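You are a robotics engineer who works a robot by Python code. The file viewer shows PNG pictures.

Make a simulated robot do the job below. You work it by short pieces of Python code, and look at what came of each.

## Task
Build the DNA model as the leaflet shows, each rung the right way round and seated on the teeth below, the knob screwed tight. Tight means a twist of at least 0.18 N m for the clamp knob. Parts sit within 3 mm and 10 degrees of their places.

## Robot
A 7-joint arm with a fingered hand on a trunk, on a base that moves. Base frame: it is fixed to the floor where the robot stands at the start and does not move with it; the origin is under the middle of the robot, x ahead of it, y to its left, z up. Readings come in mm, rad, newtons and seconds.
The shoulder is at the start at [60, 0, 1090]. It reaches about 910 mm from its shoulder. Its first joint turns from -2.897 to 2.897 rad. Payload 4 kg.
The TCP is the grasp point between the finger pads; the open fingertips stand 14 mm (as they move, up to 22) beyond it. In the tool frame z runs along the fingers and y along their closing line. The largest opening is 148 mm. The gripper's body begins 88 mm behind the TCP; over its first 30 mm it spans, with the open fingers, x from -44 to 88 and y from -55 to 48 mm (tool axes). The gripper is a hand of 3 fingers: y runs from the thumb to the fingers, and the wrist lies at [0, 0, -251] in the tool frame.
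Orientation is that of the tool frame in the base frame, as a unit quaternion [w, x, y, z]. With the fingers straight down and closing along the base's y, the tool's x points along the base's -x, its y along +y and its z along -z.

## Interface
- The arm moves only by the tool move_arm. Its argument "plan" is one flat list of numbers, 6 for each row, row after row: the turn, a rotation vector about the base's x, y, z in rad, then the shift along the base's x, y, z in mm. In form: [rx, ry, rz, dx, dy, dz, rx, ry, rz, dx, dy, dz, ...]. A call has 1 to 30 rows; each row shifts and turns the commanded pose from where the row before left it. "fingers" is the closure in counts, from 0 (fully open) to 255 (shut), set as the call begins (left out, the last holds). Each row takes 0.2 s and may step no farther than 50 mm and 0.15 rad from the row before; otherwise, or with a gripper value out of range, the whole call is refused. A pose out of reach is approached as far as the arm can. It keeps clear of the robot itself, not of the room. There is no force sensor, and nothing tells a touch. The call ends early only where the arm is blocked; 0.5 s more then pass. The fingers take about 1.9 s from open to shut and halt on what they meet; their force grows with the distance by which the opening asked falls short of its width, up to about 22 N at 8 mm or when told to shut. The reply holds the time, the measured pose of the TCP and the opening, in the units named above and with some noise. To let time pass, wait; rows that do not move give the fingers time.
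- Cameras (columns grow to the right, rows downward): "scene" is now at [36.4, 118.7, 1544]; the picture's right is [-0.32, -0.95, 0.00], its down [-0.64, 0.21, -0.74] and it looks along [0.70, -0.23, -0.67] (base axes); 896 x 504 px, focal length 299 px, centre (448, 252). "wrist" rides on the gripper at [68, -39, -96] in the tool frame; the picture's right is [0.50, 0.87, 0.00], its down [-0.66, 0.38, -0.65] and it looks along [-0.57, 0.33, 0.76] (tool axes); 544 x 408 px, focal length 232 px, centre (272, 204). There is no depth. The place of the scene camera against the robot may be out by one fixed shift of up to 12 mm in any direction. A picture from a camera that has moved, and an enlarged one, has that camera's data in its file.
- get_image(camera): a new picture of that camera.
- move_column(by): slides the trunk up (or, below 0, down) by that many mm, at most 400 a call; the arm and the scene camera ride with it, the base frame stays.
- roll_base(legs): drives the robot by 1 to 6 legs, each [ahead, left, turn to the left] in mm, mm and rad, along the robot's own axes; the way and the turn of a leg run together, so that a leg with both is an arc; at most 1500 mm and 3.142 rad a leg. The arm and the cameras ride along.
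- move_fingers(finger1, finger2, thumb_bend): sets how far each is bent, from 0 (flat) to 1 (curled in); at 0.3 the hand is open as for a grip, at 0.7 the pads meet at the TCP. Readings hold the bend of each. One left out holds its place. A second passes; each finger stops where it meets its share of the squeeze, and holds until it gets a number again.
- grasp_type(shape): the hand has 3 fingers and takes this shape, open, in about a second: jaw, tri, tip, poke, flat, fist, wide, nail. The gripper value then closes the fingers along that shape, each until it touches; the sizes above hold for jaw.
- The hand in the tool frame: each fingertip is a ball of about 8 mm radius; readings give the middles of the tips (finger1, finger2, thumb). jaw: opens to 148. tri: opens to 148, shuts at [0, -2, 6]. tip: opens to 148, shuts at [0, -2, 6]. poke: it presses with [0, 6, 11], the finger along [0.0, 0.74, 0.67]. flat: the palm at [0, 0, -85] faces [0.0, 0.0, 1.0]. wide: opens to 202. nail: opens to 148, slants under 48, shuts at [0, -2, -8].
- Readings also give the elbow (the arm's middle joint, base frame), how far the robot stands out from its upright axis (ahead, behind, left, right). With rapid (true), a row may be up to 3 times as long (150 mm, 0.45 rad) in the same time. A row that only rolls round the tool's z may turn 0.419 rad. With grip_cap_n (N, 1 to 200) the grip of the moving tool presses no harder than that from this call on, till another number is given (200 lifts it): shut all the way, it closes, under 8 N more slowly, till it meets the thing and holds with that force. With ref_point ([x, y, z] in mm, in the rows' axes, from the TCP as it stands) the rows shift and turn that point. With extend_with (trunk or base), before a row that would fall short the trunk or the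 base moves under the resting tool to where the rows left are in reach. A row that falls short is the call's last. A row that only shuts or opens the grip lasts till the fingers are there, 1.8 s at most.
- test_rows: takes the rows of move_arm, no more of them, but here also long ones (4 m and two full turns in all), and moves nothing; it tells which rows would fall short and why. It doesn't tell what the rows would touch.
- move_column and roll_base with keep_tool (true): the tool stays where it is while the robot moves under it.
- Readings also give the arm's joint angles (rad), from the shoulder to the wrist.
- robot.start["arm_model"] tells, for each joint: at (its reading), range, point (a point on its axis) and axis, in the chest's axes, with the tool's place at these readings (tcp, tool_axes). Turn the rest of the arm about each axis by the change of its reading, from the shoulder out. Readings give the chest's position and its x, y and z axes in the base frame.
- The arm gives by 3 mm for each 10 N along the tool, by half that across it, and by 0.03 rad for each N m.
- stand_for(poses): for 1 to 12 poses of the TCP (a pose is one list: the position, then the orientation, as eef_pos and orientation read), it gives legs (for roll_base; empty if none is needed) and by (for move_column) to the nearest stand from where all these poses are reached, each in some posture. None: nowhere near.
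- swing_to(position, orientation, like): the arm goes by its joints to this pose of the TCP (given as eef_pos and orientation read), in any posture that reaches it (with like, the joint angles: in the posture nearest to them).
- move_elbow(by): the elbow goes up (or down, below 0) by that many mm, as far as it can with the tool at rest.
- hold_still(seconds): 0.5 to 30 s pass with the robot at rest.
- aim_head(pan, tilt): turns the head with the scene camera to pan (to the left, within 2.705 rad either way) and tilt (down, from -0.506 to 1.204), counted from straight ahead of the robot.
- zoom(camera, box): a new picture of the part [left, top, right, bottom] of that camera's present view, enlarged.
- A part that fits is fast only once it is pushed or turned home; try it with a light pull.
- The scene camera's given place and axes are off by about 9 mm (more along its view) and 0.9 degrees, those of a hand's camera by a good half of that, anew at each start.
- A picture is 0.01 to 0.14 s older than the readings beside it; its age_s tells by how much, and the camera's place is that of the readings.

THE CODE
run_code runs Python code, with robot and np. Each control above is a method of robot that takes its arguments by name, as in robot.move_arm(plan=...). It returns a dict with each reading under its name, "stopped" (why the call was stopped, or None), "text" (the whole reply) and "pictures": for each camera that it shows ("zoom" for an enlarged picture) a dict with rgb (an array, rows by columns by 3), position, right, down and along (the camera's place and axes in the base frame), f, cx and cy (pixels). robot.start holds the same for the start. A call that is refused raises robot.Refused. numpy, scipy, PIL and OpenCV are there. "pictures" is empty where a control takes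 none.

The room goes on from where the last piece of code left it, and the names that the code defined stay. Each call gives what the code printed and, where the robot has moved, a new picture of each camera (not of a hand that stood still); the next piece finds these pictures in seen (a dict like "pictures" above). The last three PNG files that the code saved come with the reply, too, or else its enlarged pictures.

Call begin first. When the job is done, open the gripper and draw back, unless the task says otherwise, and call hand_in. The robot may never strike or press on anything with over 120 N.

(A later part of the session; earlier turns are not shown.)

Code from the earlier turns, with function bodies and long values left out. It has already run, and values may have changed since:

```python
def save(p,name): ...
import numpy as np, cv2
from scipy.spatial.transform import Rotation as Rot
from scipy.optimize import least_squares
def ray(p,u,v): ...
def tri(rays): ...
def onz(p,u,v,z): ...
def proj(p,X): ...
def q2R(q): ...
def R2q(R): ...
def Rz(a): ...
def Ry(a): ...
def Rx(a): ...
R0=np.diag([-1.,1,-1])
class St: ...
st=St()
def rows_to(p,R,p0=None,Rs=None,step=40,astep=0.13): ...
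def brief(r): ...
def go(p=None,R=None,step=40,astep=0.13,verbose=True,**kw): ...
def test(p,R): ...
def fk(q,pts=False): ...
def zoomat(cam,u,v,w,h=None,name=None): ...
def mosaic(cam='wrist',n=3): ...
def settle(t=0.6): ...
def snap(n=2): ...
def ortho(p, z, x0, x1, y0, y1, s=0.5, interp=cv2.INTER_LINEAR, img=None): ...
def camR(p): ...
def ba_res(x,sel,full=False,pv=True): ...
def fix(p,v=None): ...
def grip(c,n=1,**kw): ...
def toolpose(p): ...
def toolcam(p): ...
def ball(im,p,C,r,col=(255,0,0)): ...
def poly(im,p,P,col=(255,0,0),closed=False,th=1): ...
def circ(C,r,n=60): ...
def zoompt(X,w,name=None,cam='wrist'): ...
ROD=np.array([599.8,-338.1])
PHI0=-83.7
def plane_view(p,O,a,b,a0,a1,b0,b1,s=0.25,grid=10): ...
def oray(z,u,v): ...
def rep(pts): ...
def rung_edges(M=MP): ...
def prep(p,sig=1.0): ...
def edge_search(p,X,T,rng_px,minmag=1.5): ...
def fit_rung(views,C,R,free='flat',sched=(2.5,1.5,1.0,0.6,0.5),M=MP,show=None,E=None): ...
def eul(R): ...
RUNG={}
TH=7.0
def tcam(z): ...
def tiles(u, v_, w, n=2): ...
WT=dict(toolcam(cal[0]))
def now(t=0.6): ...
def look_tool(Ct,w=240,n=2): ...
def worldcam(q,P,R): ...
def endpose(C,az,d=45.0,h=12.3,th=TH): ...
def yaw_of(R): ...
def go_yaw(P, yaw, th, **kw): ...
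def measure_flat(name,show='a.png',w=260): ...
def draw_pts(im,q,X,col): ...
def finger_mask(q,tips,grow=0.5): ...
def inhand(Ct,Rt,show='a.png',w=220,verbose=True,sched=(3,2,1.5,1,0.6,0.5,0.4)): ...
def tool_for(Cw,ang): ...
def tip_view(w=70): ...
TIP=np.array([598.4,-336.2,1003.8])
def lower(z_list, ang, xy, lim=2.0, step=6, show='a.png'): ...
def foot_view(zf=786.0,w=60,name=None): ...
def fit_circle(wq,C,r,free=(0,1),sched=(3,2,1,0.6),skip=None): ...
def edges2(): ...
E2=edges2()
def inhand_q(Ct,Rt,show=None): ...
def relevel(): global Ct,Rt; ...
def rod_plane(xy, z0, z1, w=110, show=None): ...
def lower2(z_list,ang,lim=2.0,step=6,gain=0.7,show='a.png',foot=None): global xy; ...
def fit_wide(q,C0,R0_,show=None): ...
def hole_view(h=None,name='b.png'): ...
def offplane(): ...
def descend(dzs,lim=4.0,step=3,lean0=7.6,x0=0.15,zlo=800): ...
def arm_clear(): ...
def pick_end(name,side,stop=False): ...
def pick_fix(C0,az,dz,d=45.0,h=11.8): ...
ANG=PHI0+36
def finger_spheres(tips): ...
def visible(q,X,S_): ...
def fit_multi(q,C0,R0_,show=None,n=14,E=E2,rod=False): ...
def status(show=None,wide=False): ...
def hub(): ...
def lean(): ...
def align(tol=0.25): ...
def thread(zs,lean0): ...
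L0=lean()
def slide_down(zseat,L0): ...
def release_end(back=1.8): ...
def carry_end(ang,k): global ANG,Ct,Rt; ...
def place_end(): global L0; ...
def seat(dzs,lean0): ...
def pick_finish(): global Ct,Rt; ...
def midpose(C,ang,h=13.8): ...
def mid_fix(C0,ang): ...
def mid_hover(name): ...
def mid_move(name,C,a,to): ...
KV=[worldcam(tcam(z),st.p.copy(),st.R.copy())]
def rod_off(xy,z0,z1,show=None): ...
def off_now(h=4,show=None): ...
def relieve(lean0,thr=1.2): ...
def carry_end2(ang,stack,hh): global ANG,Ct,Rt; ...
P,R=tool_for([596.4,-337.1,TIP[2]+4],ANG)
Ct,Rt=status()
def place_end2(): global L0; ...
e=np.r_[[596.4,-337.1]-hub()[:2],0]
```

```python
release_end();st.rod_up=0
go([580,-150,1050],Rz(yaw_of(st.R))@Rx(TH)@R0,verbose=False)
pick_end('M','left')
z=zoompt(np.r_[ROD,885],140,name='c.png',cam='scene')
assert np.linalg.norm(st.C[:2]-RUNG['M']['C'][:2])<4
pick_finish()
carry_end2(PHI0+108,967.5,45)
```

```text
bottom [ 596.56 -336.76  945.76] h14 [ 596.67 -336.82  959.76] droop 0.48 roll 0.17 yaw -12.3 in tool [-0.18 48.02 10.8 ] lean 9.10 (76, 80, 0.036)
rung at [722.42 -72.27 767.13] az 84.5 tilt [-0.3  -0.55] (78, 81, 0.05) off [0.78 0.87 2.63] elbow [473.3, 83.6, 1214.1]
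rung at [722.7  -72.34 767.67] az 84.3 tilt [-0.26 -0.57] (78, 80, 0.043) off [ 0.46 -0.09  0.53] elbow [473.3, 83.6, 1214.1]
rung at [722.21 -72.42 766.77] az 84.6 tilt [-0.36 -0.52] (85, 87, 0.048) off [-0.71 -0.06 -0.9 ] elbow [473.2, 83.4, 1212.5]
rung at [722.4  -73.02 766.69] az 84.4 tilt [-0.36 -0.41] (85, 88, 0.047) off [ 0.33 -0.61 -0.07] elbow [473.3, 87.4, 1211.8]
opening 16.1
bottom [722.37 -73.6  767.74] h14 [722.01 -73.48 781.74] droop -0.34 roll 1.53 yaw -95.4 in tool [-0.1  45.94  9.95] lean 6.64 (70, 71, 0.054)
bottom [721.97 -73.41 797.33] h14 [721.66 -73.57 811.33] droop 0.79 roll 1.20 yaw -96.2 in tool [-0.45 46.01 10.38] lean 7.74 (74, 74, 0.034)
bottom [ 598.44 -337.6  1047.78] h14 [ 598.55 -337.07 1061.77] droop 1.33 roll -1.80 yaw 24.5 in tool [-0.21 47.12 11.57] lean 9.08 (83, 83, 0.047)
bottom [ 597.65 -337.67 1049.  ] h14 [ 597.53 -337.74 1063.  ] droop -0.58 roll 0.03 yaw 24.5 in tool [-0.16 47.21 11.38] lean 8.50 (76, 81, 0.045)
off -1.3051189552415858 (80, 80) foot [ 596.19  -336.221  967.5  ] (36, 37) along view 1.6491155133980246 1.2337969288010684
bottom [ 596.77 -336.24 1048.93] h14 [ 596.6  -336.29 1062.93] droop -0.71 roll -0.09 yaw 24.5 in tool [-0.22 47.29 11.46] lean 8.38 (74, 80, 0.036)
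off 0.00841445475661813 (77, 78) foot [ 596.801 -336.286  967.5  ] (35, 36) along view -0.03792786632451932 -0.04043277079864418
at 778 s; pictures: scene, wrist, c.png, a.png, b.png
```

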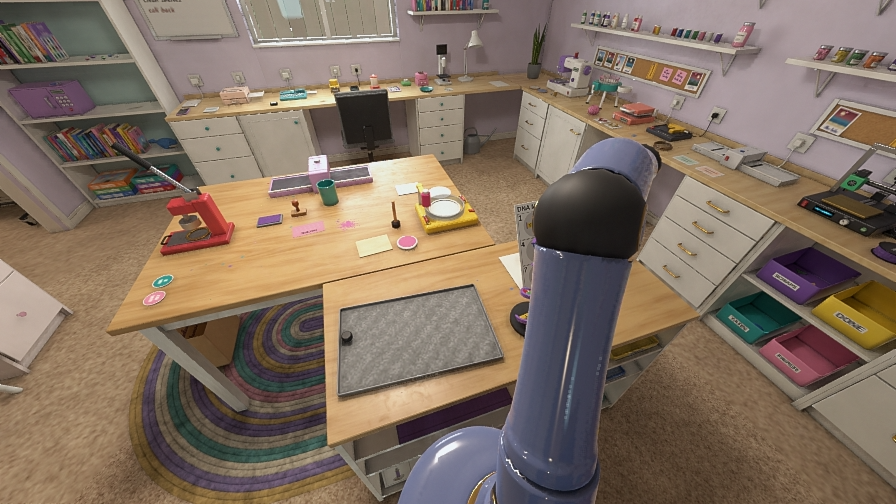

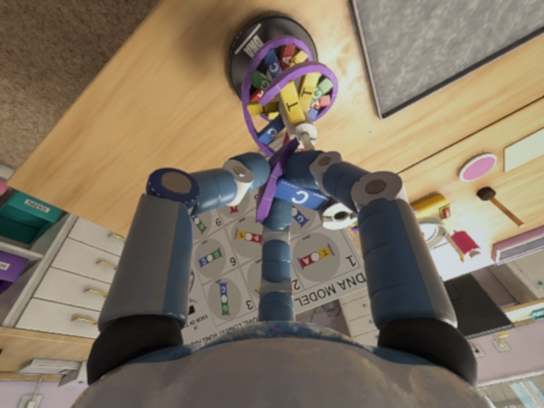

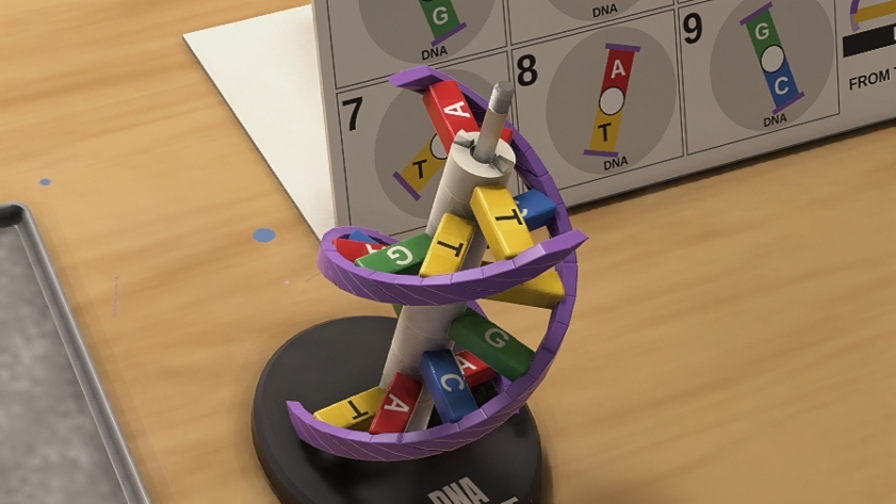

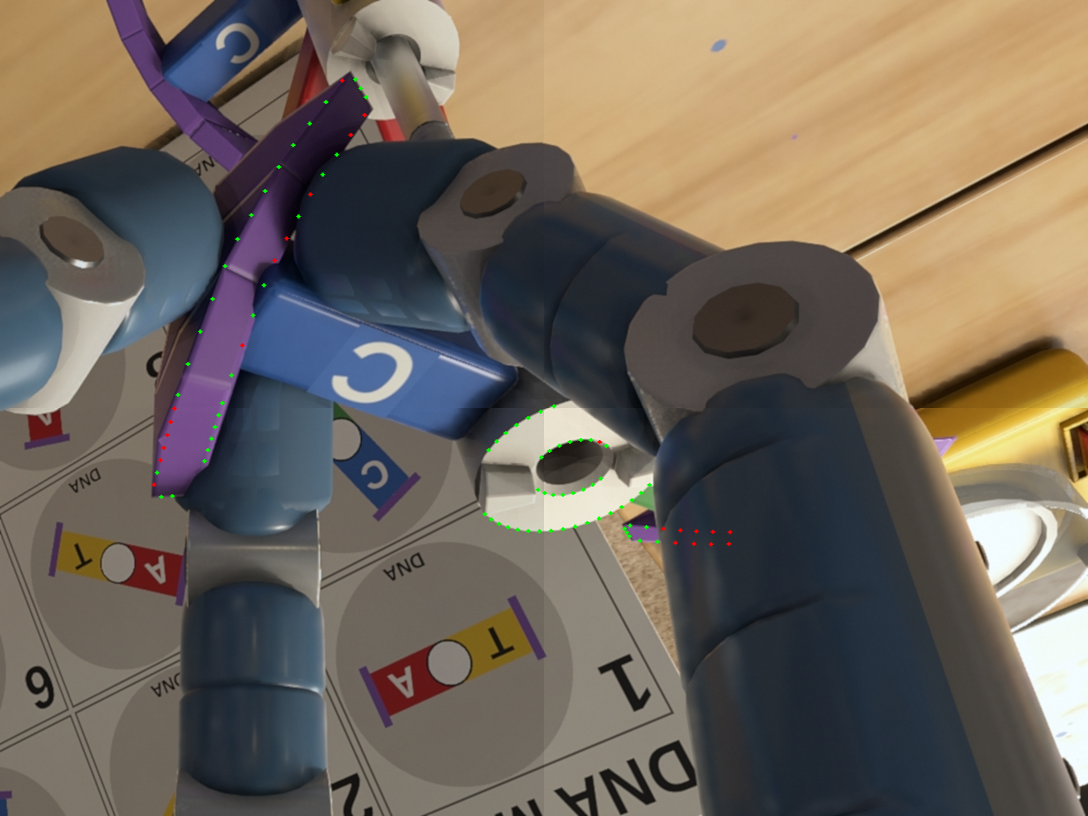

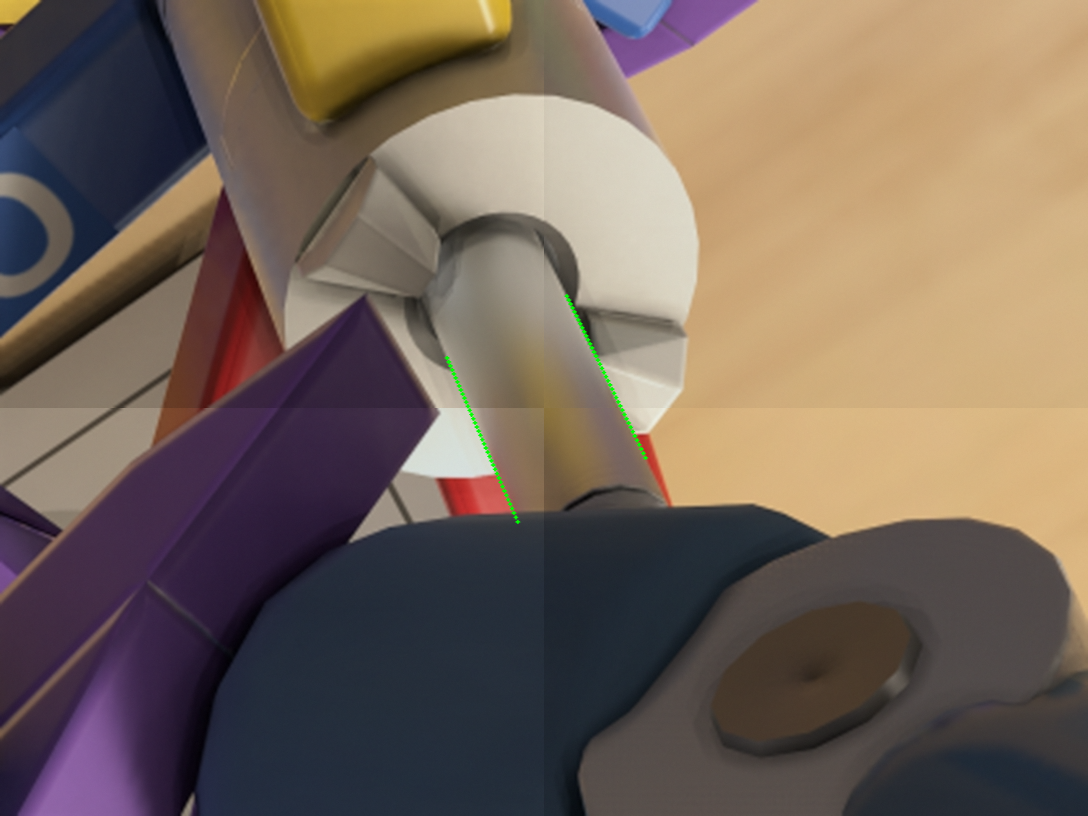

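```python
tgt=np.array([596.5,-336.5])
Ct,Rt=status()
P,R=tool_for([tgt[0],tgt[1],TIP[2]+4],ANG);go(P,R,step=6,verbose=False);Ct,Rt=status()
e=np.r_[tgt-hub()[:2],0]
if np.linalg.norm(e)>0.5: go(st.p+e,verbose=False);status()
print(place_end2())
```

```text
bottom [ 596.79 -336.26 1048.94] h14 [ 596.63 -336.34 1062.94] droop -0.73 roll 0.00 yaw 24.4 in tool [-0.28 47.3  11.45] lean 8.36 (76, 81, 0.036)
bottom [ 596.08 -336.15 1008.16] h14 [ 596.11 -336.25 1022.16] droop -0.07 roll 0.43 yaw 24.8 in tool [ 0.11 47.11 11.07] lean 8.29 (81, 84, 0.048)
bottom [ 596.41 -336.35 1008.33] h14 [ 596.35 -336.36 1022.33] droop -0.26 roll -0.06 yaw 25.0 in tool [ 0.41 47.07 10.88] lean 8.10 (79, 81, 0.047)
bottom [ 596.5  -336.34 1003.72] h14 [ 596.43 -336.37 1017.72] droop -0.29 roll -0.02 yaw 25.0 in tool [ 0.36 47.13 10.97] lean 8.07 (77, 79, 0.046)
bottom [ 596.53 -336.47 1001.44] h14 [ 596.49 -336.57 1015.44] droop -0.31 roll 0.32 yaw 24.9 in tool [ 0.16 47.13 10.82] lean 8.06 (77, 79, 0.044)
bottom [ 596.54 -336.47  999.79] h14 [ 596.5  -336.57 1013.79] droop -0.30 roll 0.29 yaw 24.9 in tool [ 0.16 47.13 10.83] lean 8.06 (78, 82, 0.046)
bottom [ 596.62 -336.48  998.24] h14 [ 596.58 -336.58 1012.24] droop -0.32 roll 0.30 yaw 24.9 in tool [ 0.11 47.19 10.89] lean 8.04 (77, 81, 0.045)
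bottom [ 596.72 -336.93  994.84] h14 [ 596.68 -337.04 1008.84] droop -0.34 roll 0.33 yaw 24.3 in tool [-0.35 47.1  10.84] lean 8.03 (76, 82, 0.047)
bottom [ 596.73 -336.84  990.67] h14 [ 596.47 -337.02 1004.67] droop -1.26 roll 0.24 yaw 24.2 in tool [-0.23 47.05  9.95] lean 7.11 (78, 81, 0.045)
bottom [ 596.89 -337.09  987.4 ] h14 [ 596.76 -337.15 1001.4 ] droop -0.60 roll 0.01 yaw 23.8 in tool [-0.48 47.19 10.37] lean 7.77 (82, 84, 0.039)
bottom [ 597.   -336.96  985.98] h14 [ 596.86 -336.89  999.98] droop -0.41 roll -0.48 yaw 24.0 in tool [-0.29 47.34 10.71] lean 7.96 (80, 82, 0.047)
bottom [ 596.87 -336.88  984.56] h14 [ 596.74 -336.91  998.56] droop -0.53 roll -0.09 yaw 24.1 in tool [-0.25 47.27 10.44] lean 7.83 (82, 85, 0.04)
bottom [ 597.06 -337.11  979.73] h14 [ 596.92 -337.19  993.73] droop -0.65 roll 0.06 yaw 23.8 in tool [-0.58 47.3  10.51] lean 7.72 (78, 80, 0.039)
bottom [ 596.87 -337.03  972.56] h14 [ 596.8  -337.11  986.56] droop -0.41 roll 0.16 yaw 23.6 in tool [-0.46 47.23 10.43] lean 7.95 (66, 70, 0.052)
bottom [ 596.89 -336.92  969.86] h14 [ 596.84 -337.    983.86] droop -0.33 roll 0.25 yaw 23.7 in tool [-0.38 47.3  10.58] lean 8.03 (63, 65, 0.035)
bottom [ 596.85 -336.82  968.27] h14 [ 596.81 -336.89  982.27] droop -0.27 roll 0.20 yaw 23.9 in tool [-0.27 47.31 10.68] lean 8.09 (65, 68, 0.053)
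bottom [ 596.98 -336.67  967.88] h14 [ 596.72 -336.85  981.87] droop -1.29 roll 0.24 yaw 24.0 in tool [-0.18 47.36  9.87] lean 7.08 (65, 69, 0.048)
bottom [ 597.17 -336.63  967.49] h14 [ 596.68 -336.93  981.48] droop -2.32 roll 0.30 yaw 23.9 in tool [-0.23 47.41  9.07] lean 6.06 (66, 68, 0.038)
contact
True
at 798 s; pictures: scene, wrist, a.png
```

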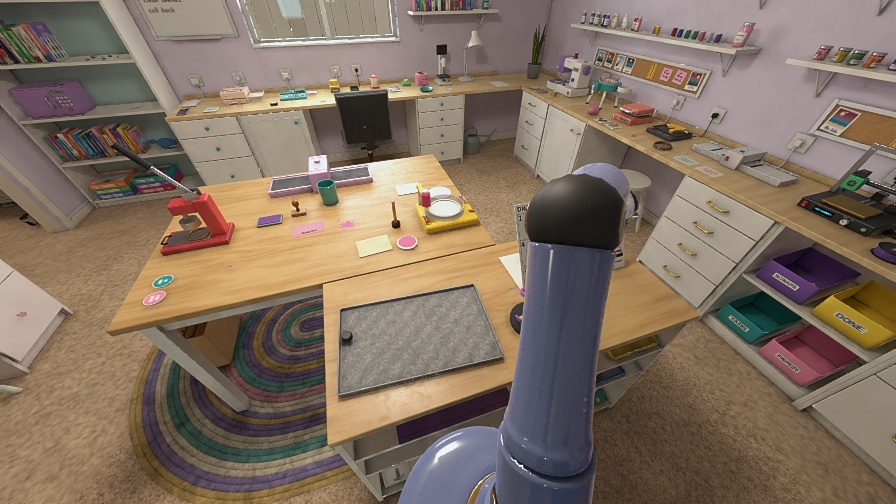

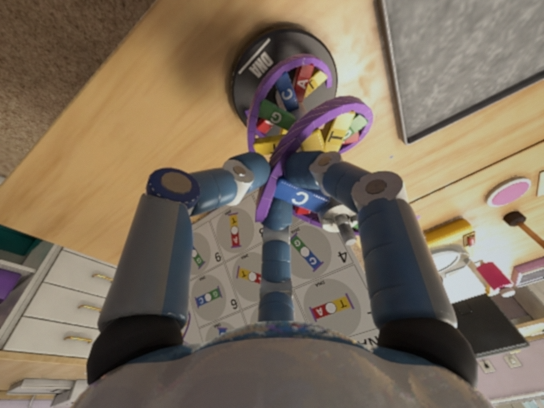

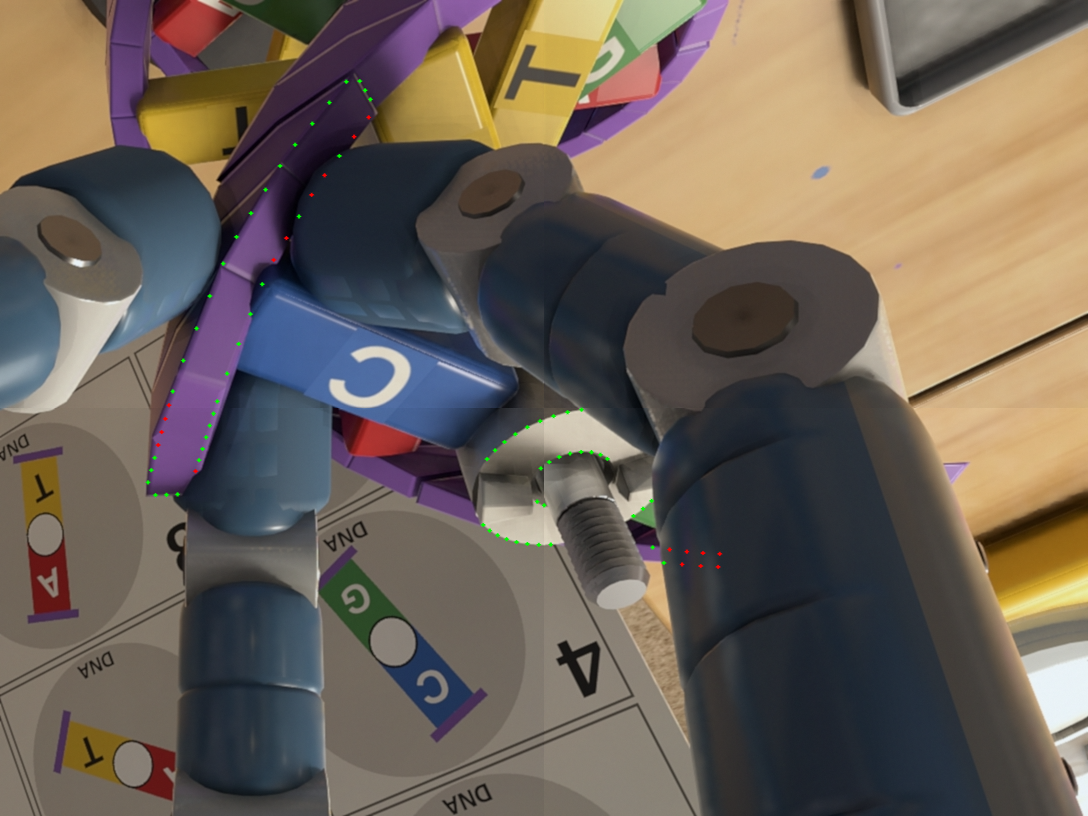

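```python
release_end();st.rod_up=0
grip(100)
SV2=[]
for yaw in (-60,0,-150):
    go_yaw([596.7,-337,1045],yaw,0,verbose=False);now()
    q=look_tool(st.R.T@(np.array([596.7,-337,980])-st.p),200);q['mask']=finger_mask(q,st.tips);wq=worldcam(q,st.p.copy(),st.R.copy())
    C,Rr,ql=fit_rung([wq],[596.7,-337,967.6],Rz(24.3),'flatz',sched=(2.5,1.5,1,0.6,0.4),E=E2);print(C,eul(Rr)[0],ql)
    z=tip_view(50)[0];SV2.append((wq,z,C))
save({'rgb':np.hstack([a[1]['rgb'] for a in SV2])},'a.png');save(SV2[0][0],'b.png')
```

```text
bottom [ 596.89 -336.92  967.35] h14 [ 597.06 -336.96  981.35] droop 0.60 roll 0.45 yaw 23.7 in tool [-0.44 47.45 11.02] lean 8.94 (83, 86, 0.052)
[ 597.44  -338.153  967.474] 24.504478166030847 (116, 126, 0.075)
[ 597.102 -336.863  967.221] 23.82041823937471 (93, 111, 0.086)
[ 597.494 -337.275  968.308] 23.92612836502136 (114, 125, 0.071)
at 816 s; pictures: scene, wrist, a.png, b.png
```

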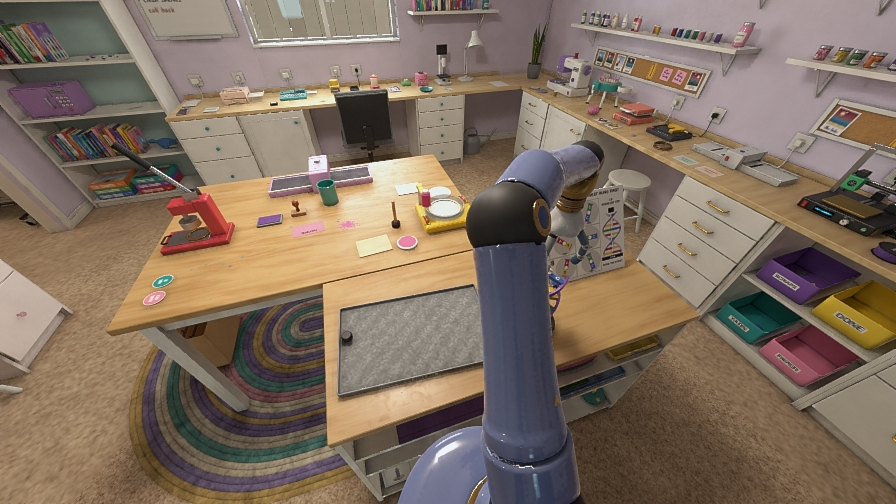

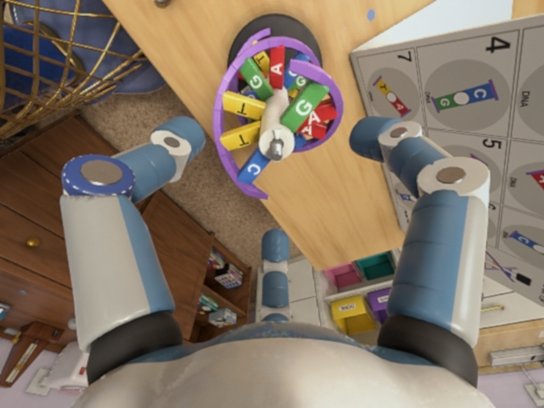

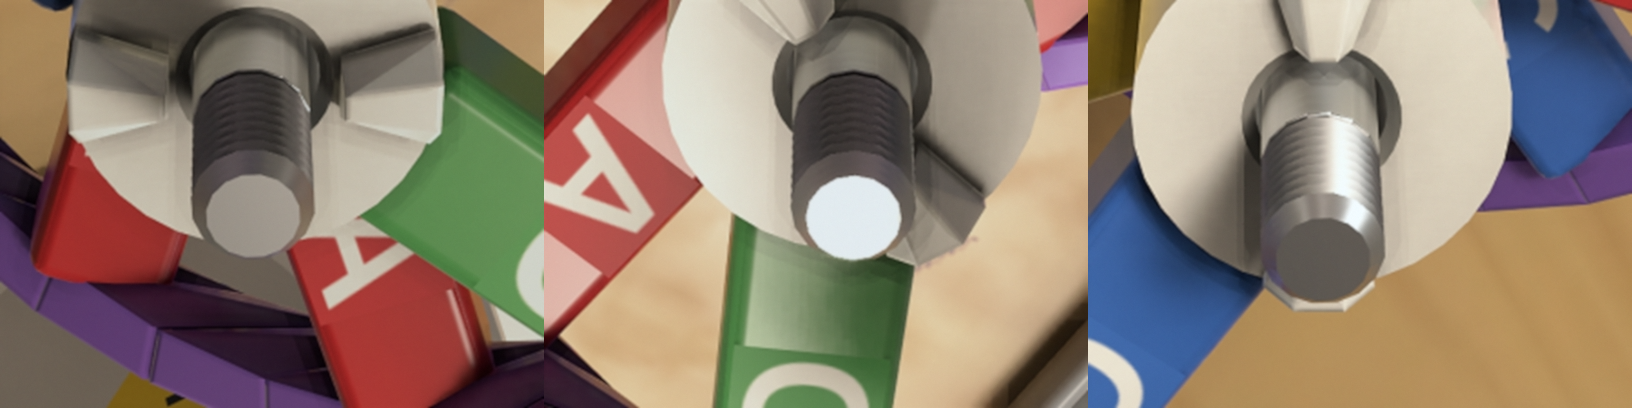

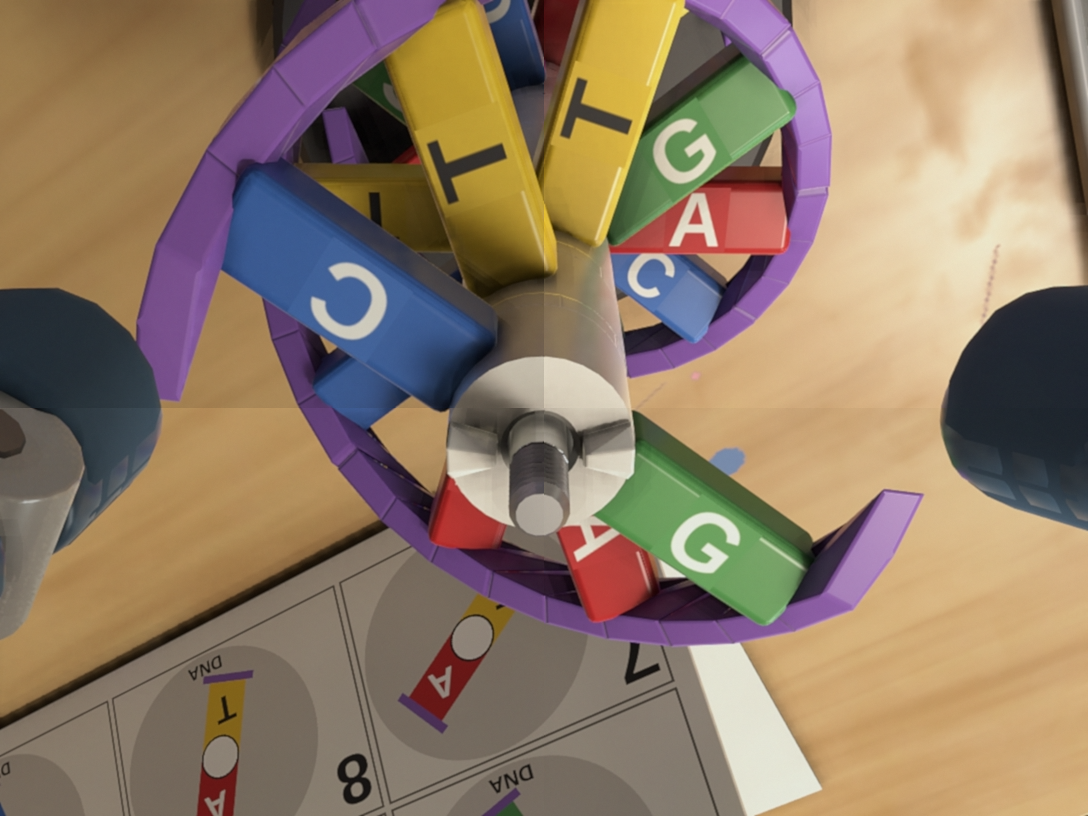

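```python
tp,e=tri([ray(a[1],*pt) for a,pt in zip(SV2,[(253,215),(309,218),(235,260)])]);print('tip',tp,e)
print('shoulder',tri([ray(a[1],*pt) for a,pt in zip(SV2,[(253,123),(308,124),(234,163)])]))
go([590,-150,1050],Rz(-120)@R0,verbose=False)
r=robot.move_elbow(by=100)
K0=onz(KV[0],302,249,790);print(K0)
KZ=[]
for yaw in (-120,-60,0):
    go_yaw([K0[0],K0[1]-5,840],yaw,0,verbose=False);settle()
    uv=proj(WT,st.R.T@(K0-[0,0,12]-st.p));z=zoomat('wrist',uv[0],uv[1],100);KZ.append(worldcam(tcam(z),st.p.copy(),st.R.copy()))
save({'rgb':np.hstack([np.clip((k['rgb']/255.)**0.6*255,0,255).astype(np.uint8) for k in KZ])},'a.png')
z=zoompt(np.r_[ROD,890],150,name='c.png',cam='scene')
```

```text
tip [ 596.943 -337.562 1008.475] [0.38, 0.5, 0.32]
shoulder (array([ 597.063, -337.547,  996.055]), [0.49, 0.55, 0.32])
[711.697 209.056 790.   ]
at 826 s; pictures: scene, wrist, a.png, c.png
```

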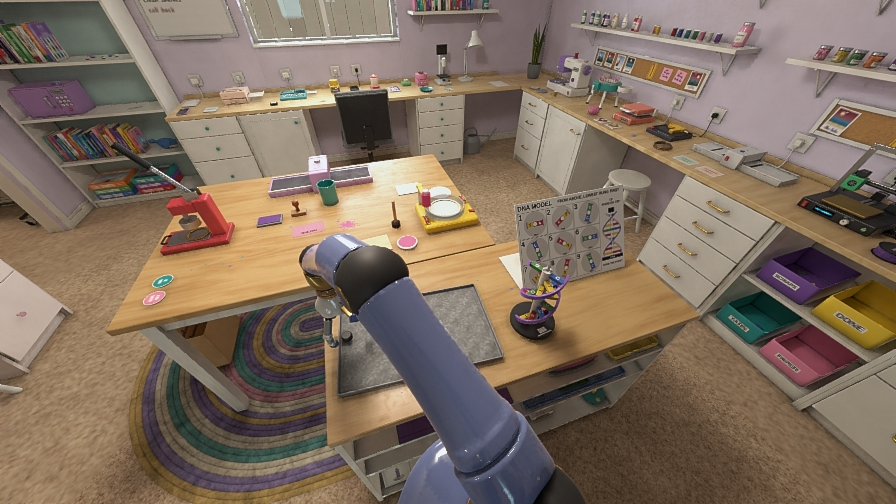

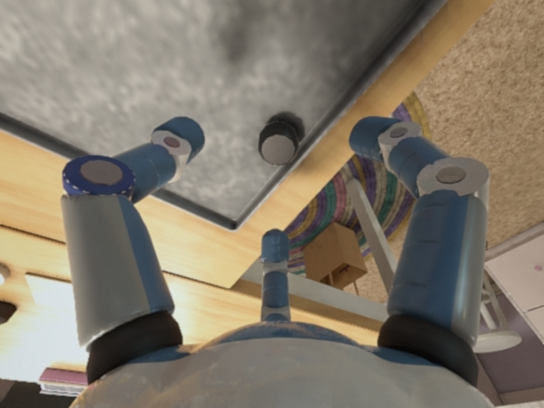

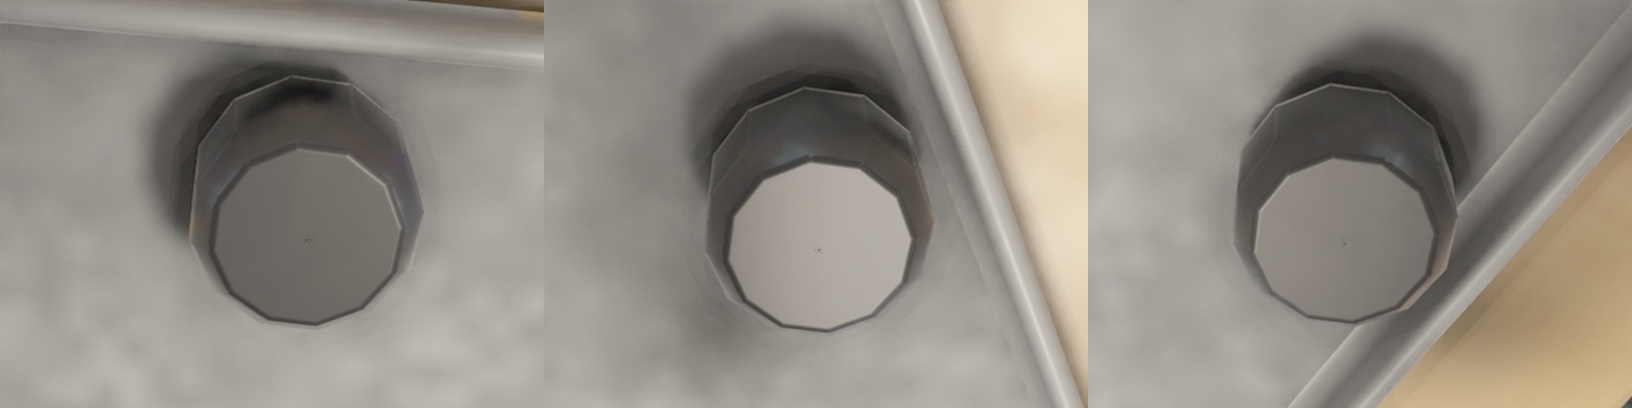

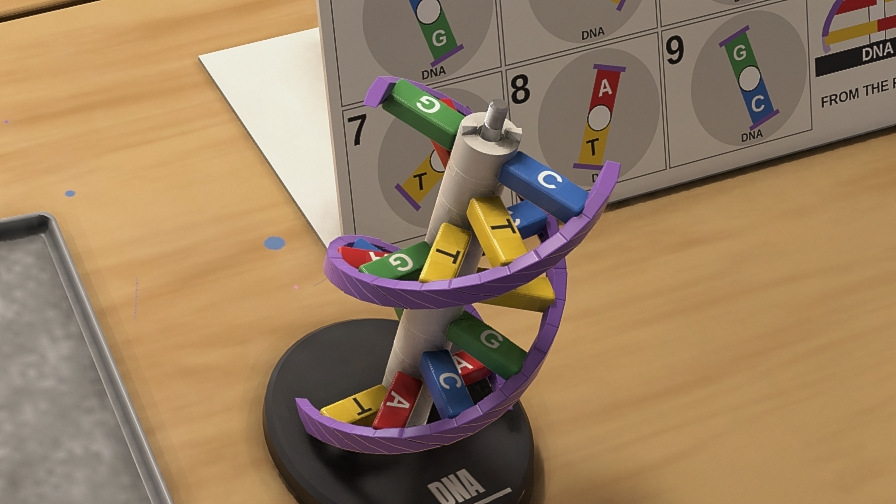

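```python
KT,e=tri([ray(k,*pt) for k,pt in zip(KZ,[(307,240),(274,249),(256,243)])]);print('top',KT,e)
pts0=[(297,144),(352,153),(392,184),(405,230),(397,277),(363,311),(317,325),(268,320),(228,293),(208,250),(215,203),(247,163)]
V=np.array([onz(KZ[0],u,v_,KT[2]) for u,v_ in pts0])-KT;print(np.hypot(V[:,0],V[:,1]).round(1),(np.degrees(np.arctan2(V[:,1],V[:,0]))%30).round(1))
for pt in [(292,76),(351,84),(235,99),(423,212),(190,238)]:
    print(pt,[ (h,round(float(np.linalg.norm((onz(KZ[0],*pt,KT[2]-h)-KT)[:2])),1),round(float(np.degrees(np.arctan2(*(onz(KZ[0],*pt,KT[2]-h)-KT)[1::-1]))%30),0)) for h in (4,8,12,16,20,24)])
print('rim',onz(KZ[0],270,30,777)-KT,onz(KZ[0],270,10,777)-KT)
print('floor by rung fits ~767')
```

```text
top [715.4   207.684 784.876] [1.15, 0.69, 0.75]
[12.7 13.2 14.  14.2 14.9 14.6 13.8 13.4 13.  12.6 12.2 12.3] [ 2.8  0.5  1.6  3.8  6.2  9.3 11.9 12.1 11.2  9.5  7.6  4.8]
(292, 76) [(4, 19.9, 4.0), (8, 18.5, 4.0), (12, 17.1, 4.0), (16, 15.7, 4.0), (20, 14.2, 4.0), (24, 12.8, 4.0)]
(351, 84) [(4, 19.8, 12.0), (8, 18.6, 10.0), (12, 17.4, 7.0), (16, 16.2, 4.0), (20, 15.0, 1.0), (24, 14.0, 27.0)]
(235, 99) [(4, 19.0, 27.0), (8, 17.7, 29.0), (12, 16.5, 2.0), (16, 15.3, 5.0), (20, 14.2, 9.0), (24, 13.1, 13.0)]
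(423, 212) [(4, 17.0, 6.0), (8, 17.4, 29.0), (12, 18.1, 23.0), (16, 18.9, 18.0), (20, 19.9, 13.0), (24, 21.0, 9.0)]
(190, 238) [(4, 15.2, 9.0), (8, 15.8, 15.0), (12, 16.7, 22.0), (16, 17.7, 27.0), (20, 18.9, 2.0), (24, 20.2, 7.0)]
rim [-4.167 24.21  -7.876] [-4.19  26.625 -7.876]
floor by rung fits ~767
at 826 s; pictures: none, as the robot has not moved
```

```python
def knob_view(K,w=100):
    now(0.5);uv=proj(WT,st.R.T@(K-[0,0,8]-st.p));z=zoomat('wrist',uv[0],uv[1],w);z['rgb']=np.clip((z['rgb']/255.)**0.6*255,0,255).astype(np.uint8)
    return worldcam(tcam(z),st.p.copy(),st.R.copy())
grip(0);KZ2=[]
for off in [(0,0,40),(-55,-30,30),(20,10,30),(0,0,18)]:
    go(KT+off+np.array([0,0,6]),R0,verbose=False);KZ2.append(knob_view(KT,100 if off[2]>20 else 120))
save({'rgb':np.vstack([np.hstack([k['rgb'] for k in KZ2[:2]]),np.hstack([k['rgb'] for k in KZ2[2:]])])},'a.png')
```

```text
at 833 s; pictures: scene, wrist, a.png
```

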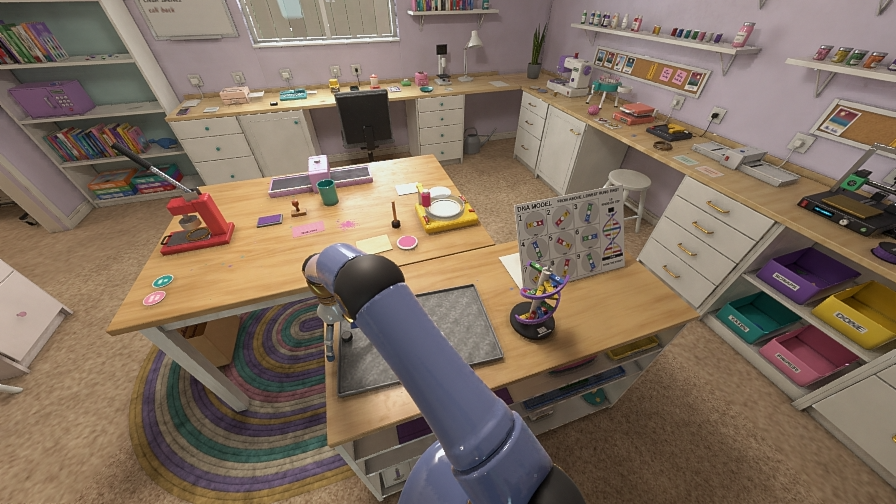

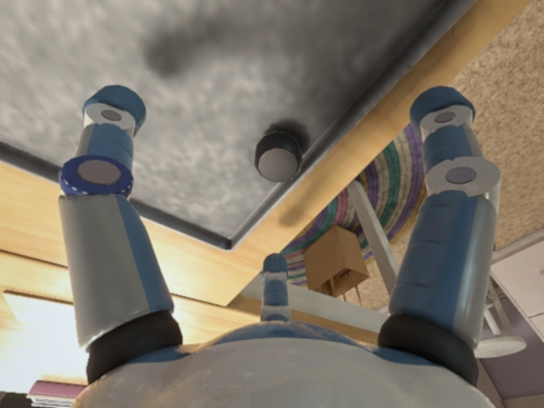

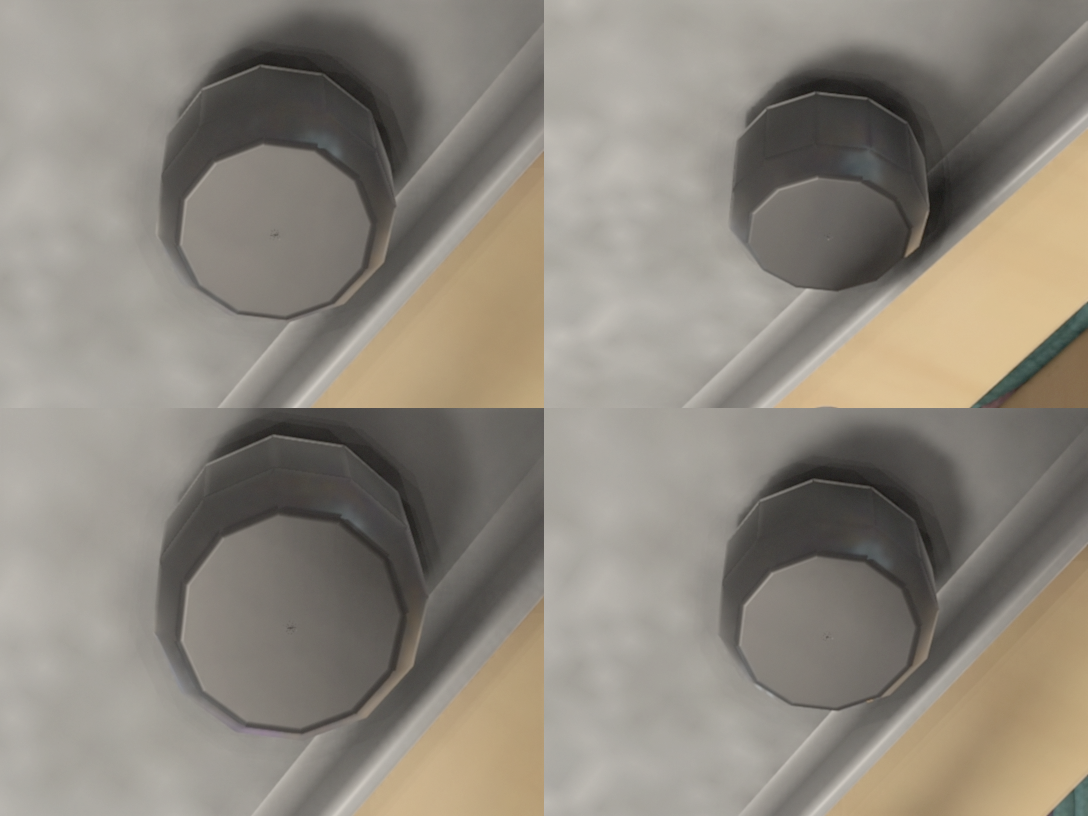

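```python
def T4(pts):
    offs=[(0,0),(544,0),(0,408),(544,408)]
    return tri([ray(k,pt[0]-o[0],pt[1]-o[1]) for k,pt,o in zip(KZ2,pts,offs) if pt])
KT,e=T4([(274,233),(828,237),(290,628),(827,636)]);print('top',KT,e)
def rr(name,pts):
    X,e=T4(pts);d=X-KT;print(name,'r %.1f ang %.1f z %.1f'%(np.hypot(*d[:2]),np.degrees(np.arctan2(d[1],d[0])),d[2]),e)
rr('top v',[(266,143),(819,177),(283,514),(819,555)])
rr('band low',[(261,66),(817,93),(275,436),(814,480)])
rr('band low2',[(322,73),(867,98),(346,447),(872,486)])
rr('band high',[None,(816,146),(276,470),None])
rr('side',[(396,205),(929,211),(427,598),(938,611)])
```

```text
top [713.58  208.2   785.876] [1.37, 0.53, 0.69, 0.18]
top v r 12.1 ang -144.2 z -0.8 [1.32, 0.32, 0.85, 0.18]
band low r 15.6 ang -143.3 z -16.6 [1.39, 0.53, 0.79, 0.11]
band low2 r 15.8 ang -173.6 z -16.8 [1.38, 0.36, 0.75, 0.29]
band high r 16.2 ang -145.2 z -3.5 [0.08, 0.08]
side r 16.0 ang 126.6 z -4.1 [1.15, 0.64, 0.55, 0.05]
at 833 s; pictures: none, as the robot has not moved
```

```python
def knob_edges(r1,b,yaw,camdir,r2=16.0):
    P=[];T=[];K=[]
    for i in range(12):
        a0,a1=np.radians(yaw+30*i),np.radians(yaw+30*i+30);mid=(a0+a1)/2;facing=np.cos(mid)*camdir[0]+np.sin(mid)*camdir[1]
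        for r,z,k in ((r1,0,0),(r2,-b,1)):
            if k==1 and facing<0.3: continue
            A=np.array([r*np.cos(a0),r*np.sin(a0),z]);B=np.array([r*np.cos(a1),r*np.sin(a1),z])
            for t in (0.2,0.4,0.6,0.8): P.append(A+(B-A)*t);T.append((B-A)/np.linalg.norm(B-A));K.append(k)
    return np.array(P),np.array(T),np.array(K)
def fit_knob(wq,K,yaw,r1=12.5,b=16.7,free='xyzw',show=False,mask=None):
    K=np.array(K,float);cd=(wq['position']-K)[:2];cd/=np.linalg.norm(cd);tilt=np.zeros(2)
    for mm in (1.0,0.7,0.45,0.3,0.3):
        P,T,Kk=knob_edges(r1,b,yaw,cd);sc=wq['f']/((K-wq['position'])@wq['along']);Rm=Rot.from_rotvec(np.r_[tilt,0]).as_matrix()
        q,n,ok=edge_search(wq,K+P@Rm.T,T@Rm.T,max(2,mm*sc),minmag=1.0)
        if mask is not None: ok&=mask(K+P@Rm.T)
        def un(x): return K+x[:3],x[3],(x[4] if 'r' in free else 0),(x[5] if 'r' in free else 0),tilt+(x[6:8]/15 if 't' in free else 0)
        def res(x):
            k,w,dr,db,tl=un(x);Q=P.copy();Q[Kk==0,:2]*=1+dr/r1;Q[Kk==1,2]-=db
            return np.r_[(((proj(wq,k+Q@(Rot.from_rotvec(np.r_[tl,0]).as_matrix()@Rz(w*4)).T)-q)*n).sum(1)/sc)[ok],x*1e-3]
        s_=least_squares(res,np.zeros(8),loss='cauchy',f_scale=0.08);e=res(s_.x)[:-8]
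        K,w,dr,db,tilt=un(s_.x);yaw+=w*4;r1+=dr;b+=db
    im=None
    if show:
        im=wq['rgb'].copy();P,T,Kk=knob_edges(r1,b,yaw,cd);draw_pts(im,wq,K+P@Rot.from_rotvec(np.r_[tilt,0]).as_matrix().T,(0,255,0))
    return dict(K=K,yaw=yaw%30,r1=r1,b=b,tilt=np.degrees(tilt),q=(int((abs(e)<0.12).sum()),len(e)),im=im)
ims=[]
for k,pt in zip(KZ2,[(274,233),(284,237),(290,220),(283,228)]):
    f=max([fit_knob(k,onz(k,*pt,KT[2]+dz),6.0,free='xyzwr',show=True) for dz in (-3,0,3)],key=lambda a:a['q'][0]);ims.append(f.pop('im'));print(f)
save({'rgb':np.vstack([np.hstack(ims[:2]),np.hstack(ims[2:])])},'a.png')
```

```text
{'K': array([713.568, 206.9  , 789.001]), 'yaw': np.float64(7.121843722544309), 'r1': np.float64(12.292380691033193), 'b': np.float64(15.561505291511317), 'tilt': array([0., 0.]), 'q': (67, 68)}
{'K': array([710.1  , 206.525, 789.392]), 'yaw': np.float64(6.970234921645646), 'r1': np.float64(12.461433028246649), 'b': np.float64(15.701118512048852), 'tilt': array([0., 0.]), 'q': (52, 67)}
{'K': array([712.901, 208.418, 785.888]), 'yaw': np.float64(7.192563539082954), 'r1': np.float64(12.376214302426249), 'b': np.float64(16.03282604763709), 'tilt': array([0., 0.]), 'q': (63, 64)}
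{'K': array([712.475, 207.606, 787.656]), 'yaw': np.float64(7.1780182648832405), 'r1': np.float64(12.292352385558763), 'b': np.float64(15.542561699901917), 'tilt': array([0., 0.]), 'q': (66, 67)}
at 833 s; pictures: a.png
```

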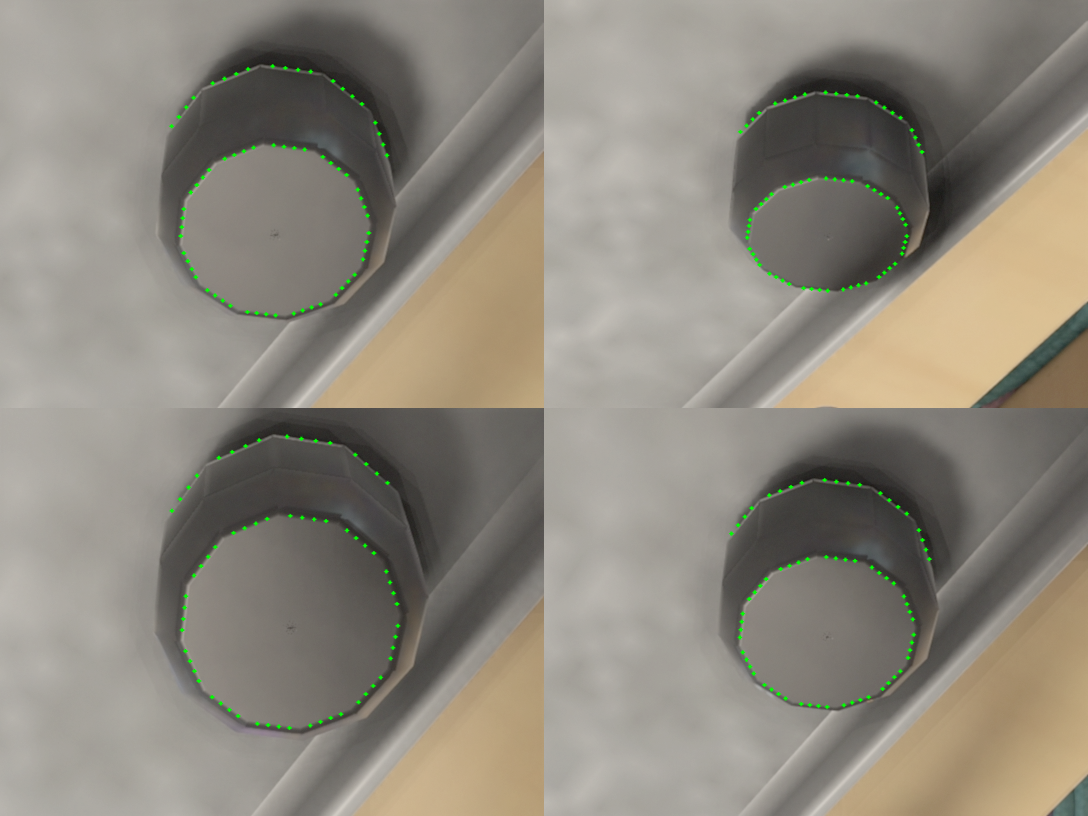

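```python
KR1,KB=12.4,15.8
def knob_meas(K,yaw,free='xyzw',show='a.png',w=110):
    wq=knob_view(K,w);S_=finger_spheres(st.tips);tq=dict(position=WT['position'])
    mask=lambda X:visible(tq,(X-st.p)@st.R,S_+[0,0,0,1.0])
    d=K-wq['position'];d/=np.linalg.norm(d);n=np.cross(d,[0,0,1]);n/=np.linalg.norm(n);u=np.cross(n,d)
    fs=[fit_knob(wq,K+d*a+n*b+u*c,yaw+y,KR1,KB,free=free,mask=mask) for a,b,c,y in [(0,0,0,0),(0,1.2,0,0),(0,-1.2,0,0),(0,0,1.2,0),(0,0,-1.2,0),(3,0,0,0),(-3,0,0,0),(0,0,0,10),(0,0,0,-10),(0,0,2.4,0),(0,0,-2.4,0)]]
    f=max(fs,key=lambda a:a['q'][0]);f=fit_knob(wq,f['K'],f['yaw'],KR1,KB,free=free,mask=mask,show=True)
    if show: save({'rgb':f['im']},show)
    f['t']=st.R.T@(f['K']-st.p);f['wq']=wq
    print('knob top',f['K'].round(2),'yaw %.1f'%f['yaw'],'tilt',f['tilt'].round(1),f['q'],'in tool',f['t'].round(2))
    return f
Rk=Rz(-7.9)@R0;K=np.array([712.6,207.8,787.0])
go(K+[0,-1.5,25],Rk,fingers=186,verbose=False,grip_cap_n=6);f=knob_meas(K,7.1);K=f['K']
go(K+[0,-1.5,10],Rk,step=8,verbose=False);f=knob_meas(K,7.1);K=f['K']
go(K+[0,-1.5,3],Rk,step=4,verbose=False);f=knob_meas(K,7.1,w=150);K=f['K'];print(st.tips)
```

```text
knob top [713.11 207.99 787.76] yaw 7.4 tilt [0. 0.] (66, 68) in tool [-0.28  1.74 24.24]
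knob top [714.42 207.46 787.94] yaw 7.4 tilt [0. 0.] (66, 68) in tool [-1.16  1.14  9.81]
knob top [713.38 207.44 788.39] yaw 7.3 tilt [0. 0.] (63, 65) in tool [1.23 1.32 2.55]
[[ 24.3  14.2   6.6]
 [-24.2  14.1   6.1]
 [ -0.2 -29.    5.9]]
at 837 s; pictures: scene, wrist, a.png
```

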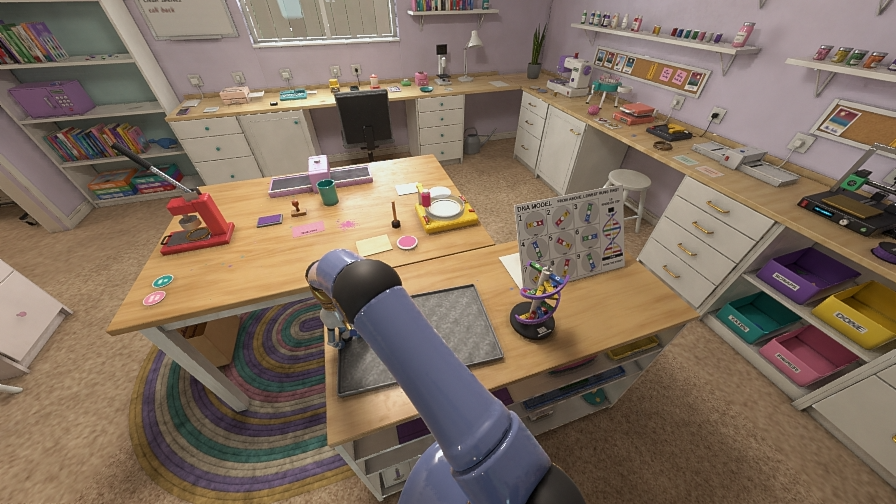

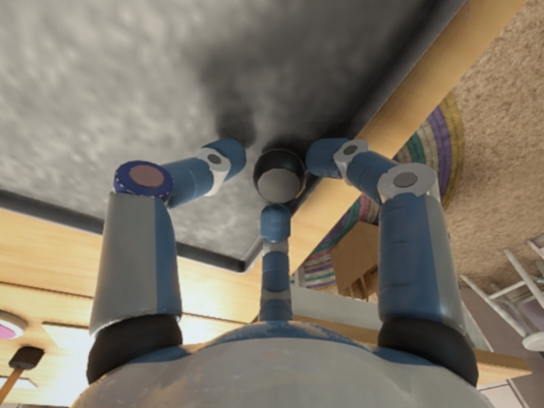

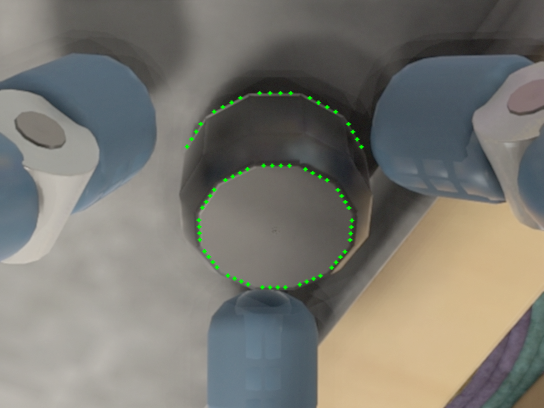

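```python
go(st.p+[-0.8,0,-4.3],step=3,verbose=False);f=knob_meas(K,7.3,w=150,show=None)
r=grip(255,grip_cap_n=8);print(r['opening'],r['fingertips'])
f=knob_meas(f['K'],7.3,w=150,show=None)
Kt=f['t'].copy()
go(st.p+[0,-3,30],step=8,verbose=False);f=knob_meas(st.p+st.R@Kt,f['yaw'],free='xyzwt',w=150);Kt=f['t'].copy();print(st.tips)
```

```text
knob top [713.72 207.46 787.59] yaw 7.4 tilt [0. 0.] (63, 64) in tool [ 0.11  1.49 -0.95]
26.8 [[19.0, 10.7, 6.5], [-19.2, 11.1, 5.7], [-0.3, -21.2, 5.5]]
knob top [712.91 206.34 788.45] yaw 7.3 tilt [0. 0.] (56, 60) in tool [ 0.76  0.27 -1.81]
knob top [713.03 203.39 818.63] yaw 7.6 tilt [ 1.9 -1.2] (49, 58) in tool [ 0.64  0.34 -1.99]
[[ 18.4  10.9   4.5]
 [-19.2  11.1   5.7]
 [ -0.3 -21.2   5.5]]
at 842 s; pictures: scene, wrist, a.png
```

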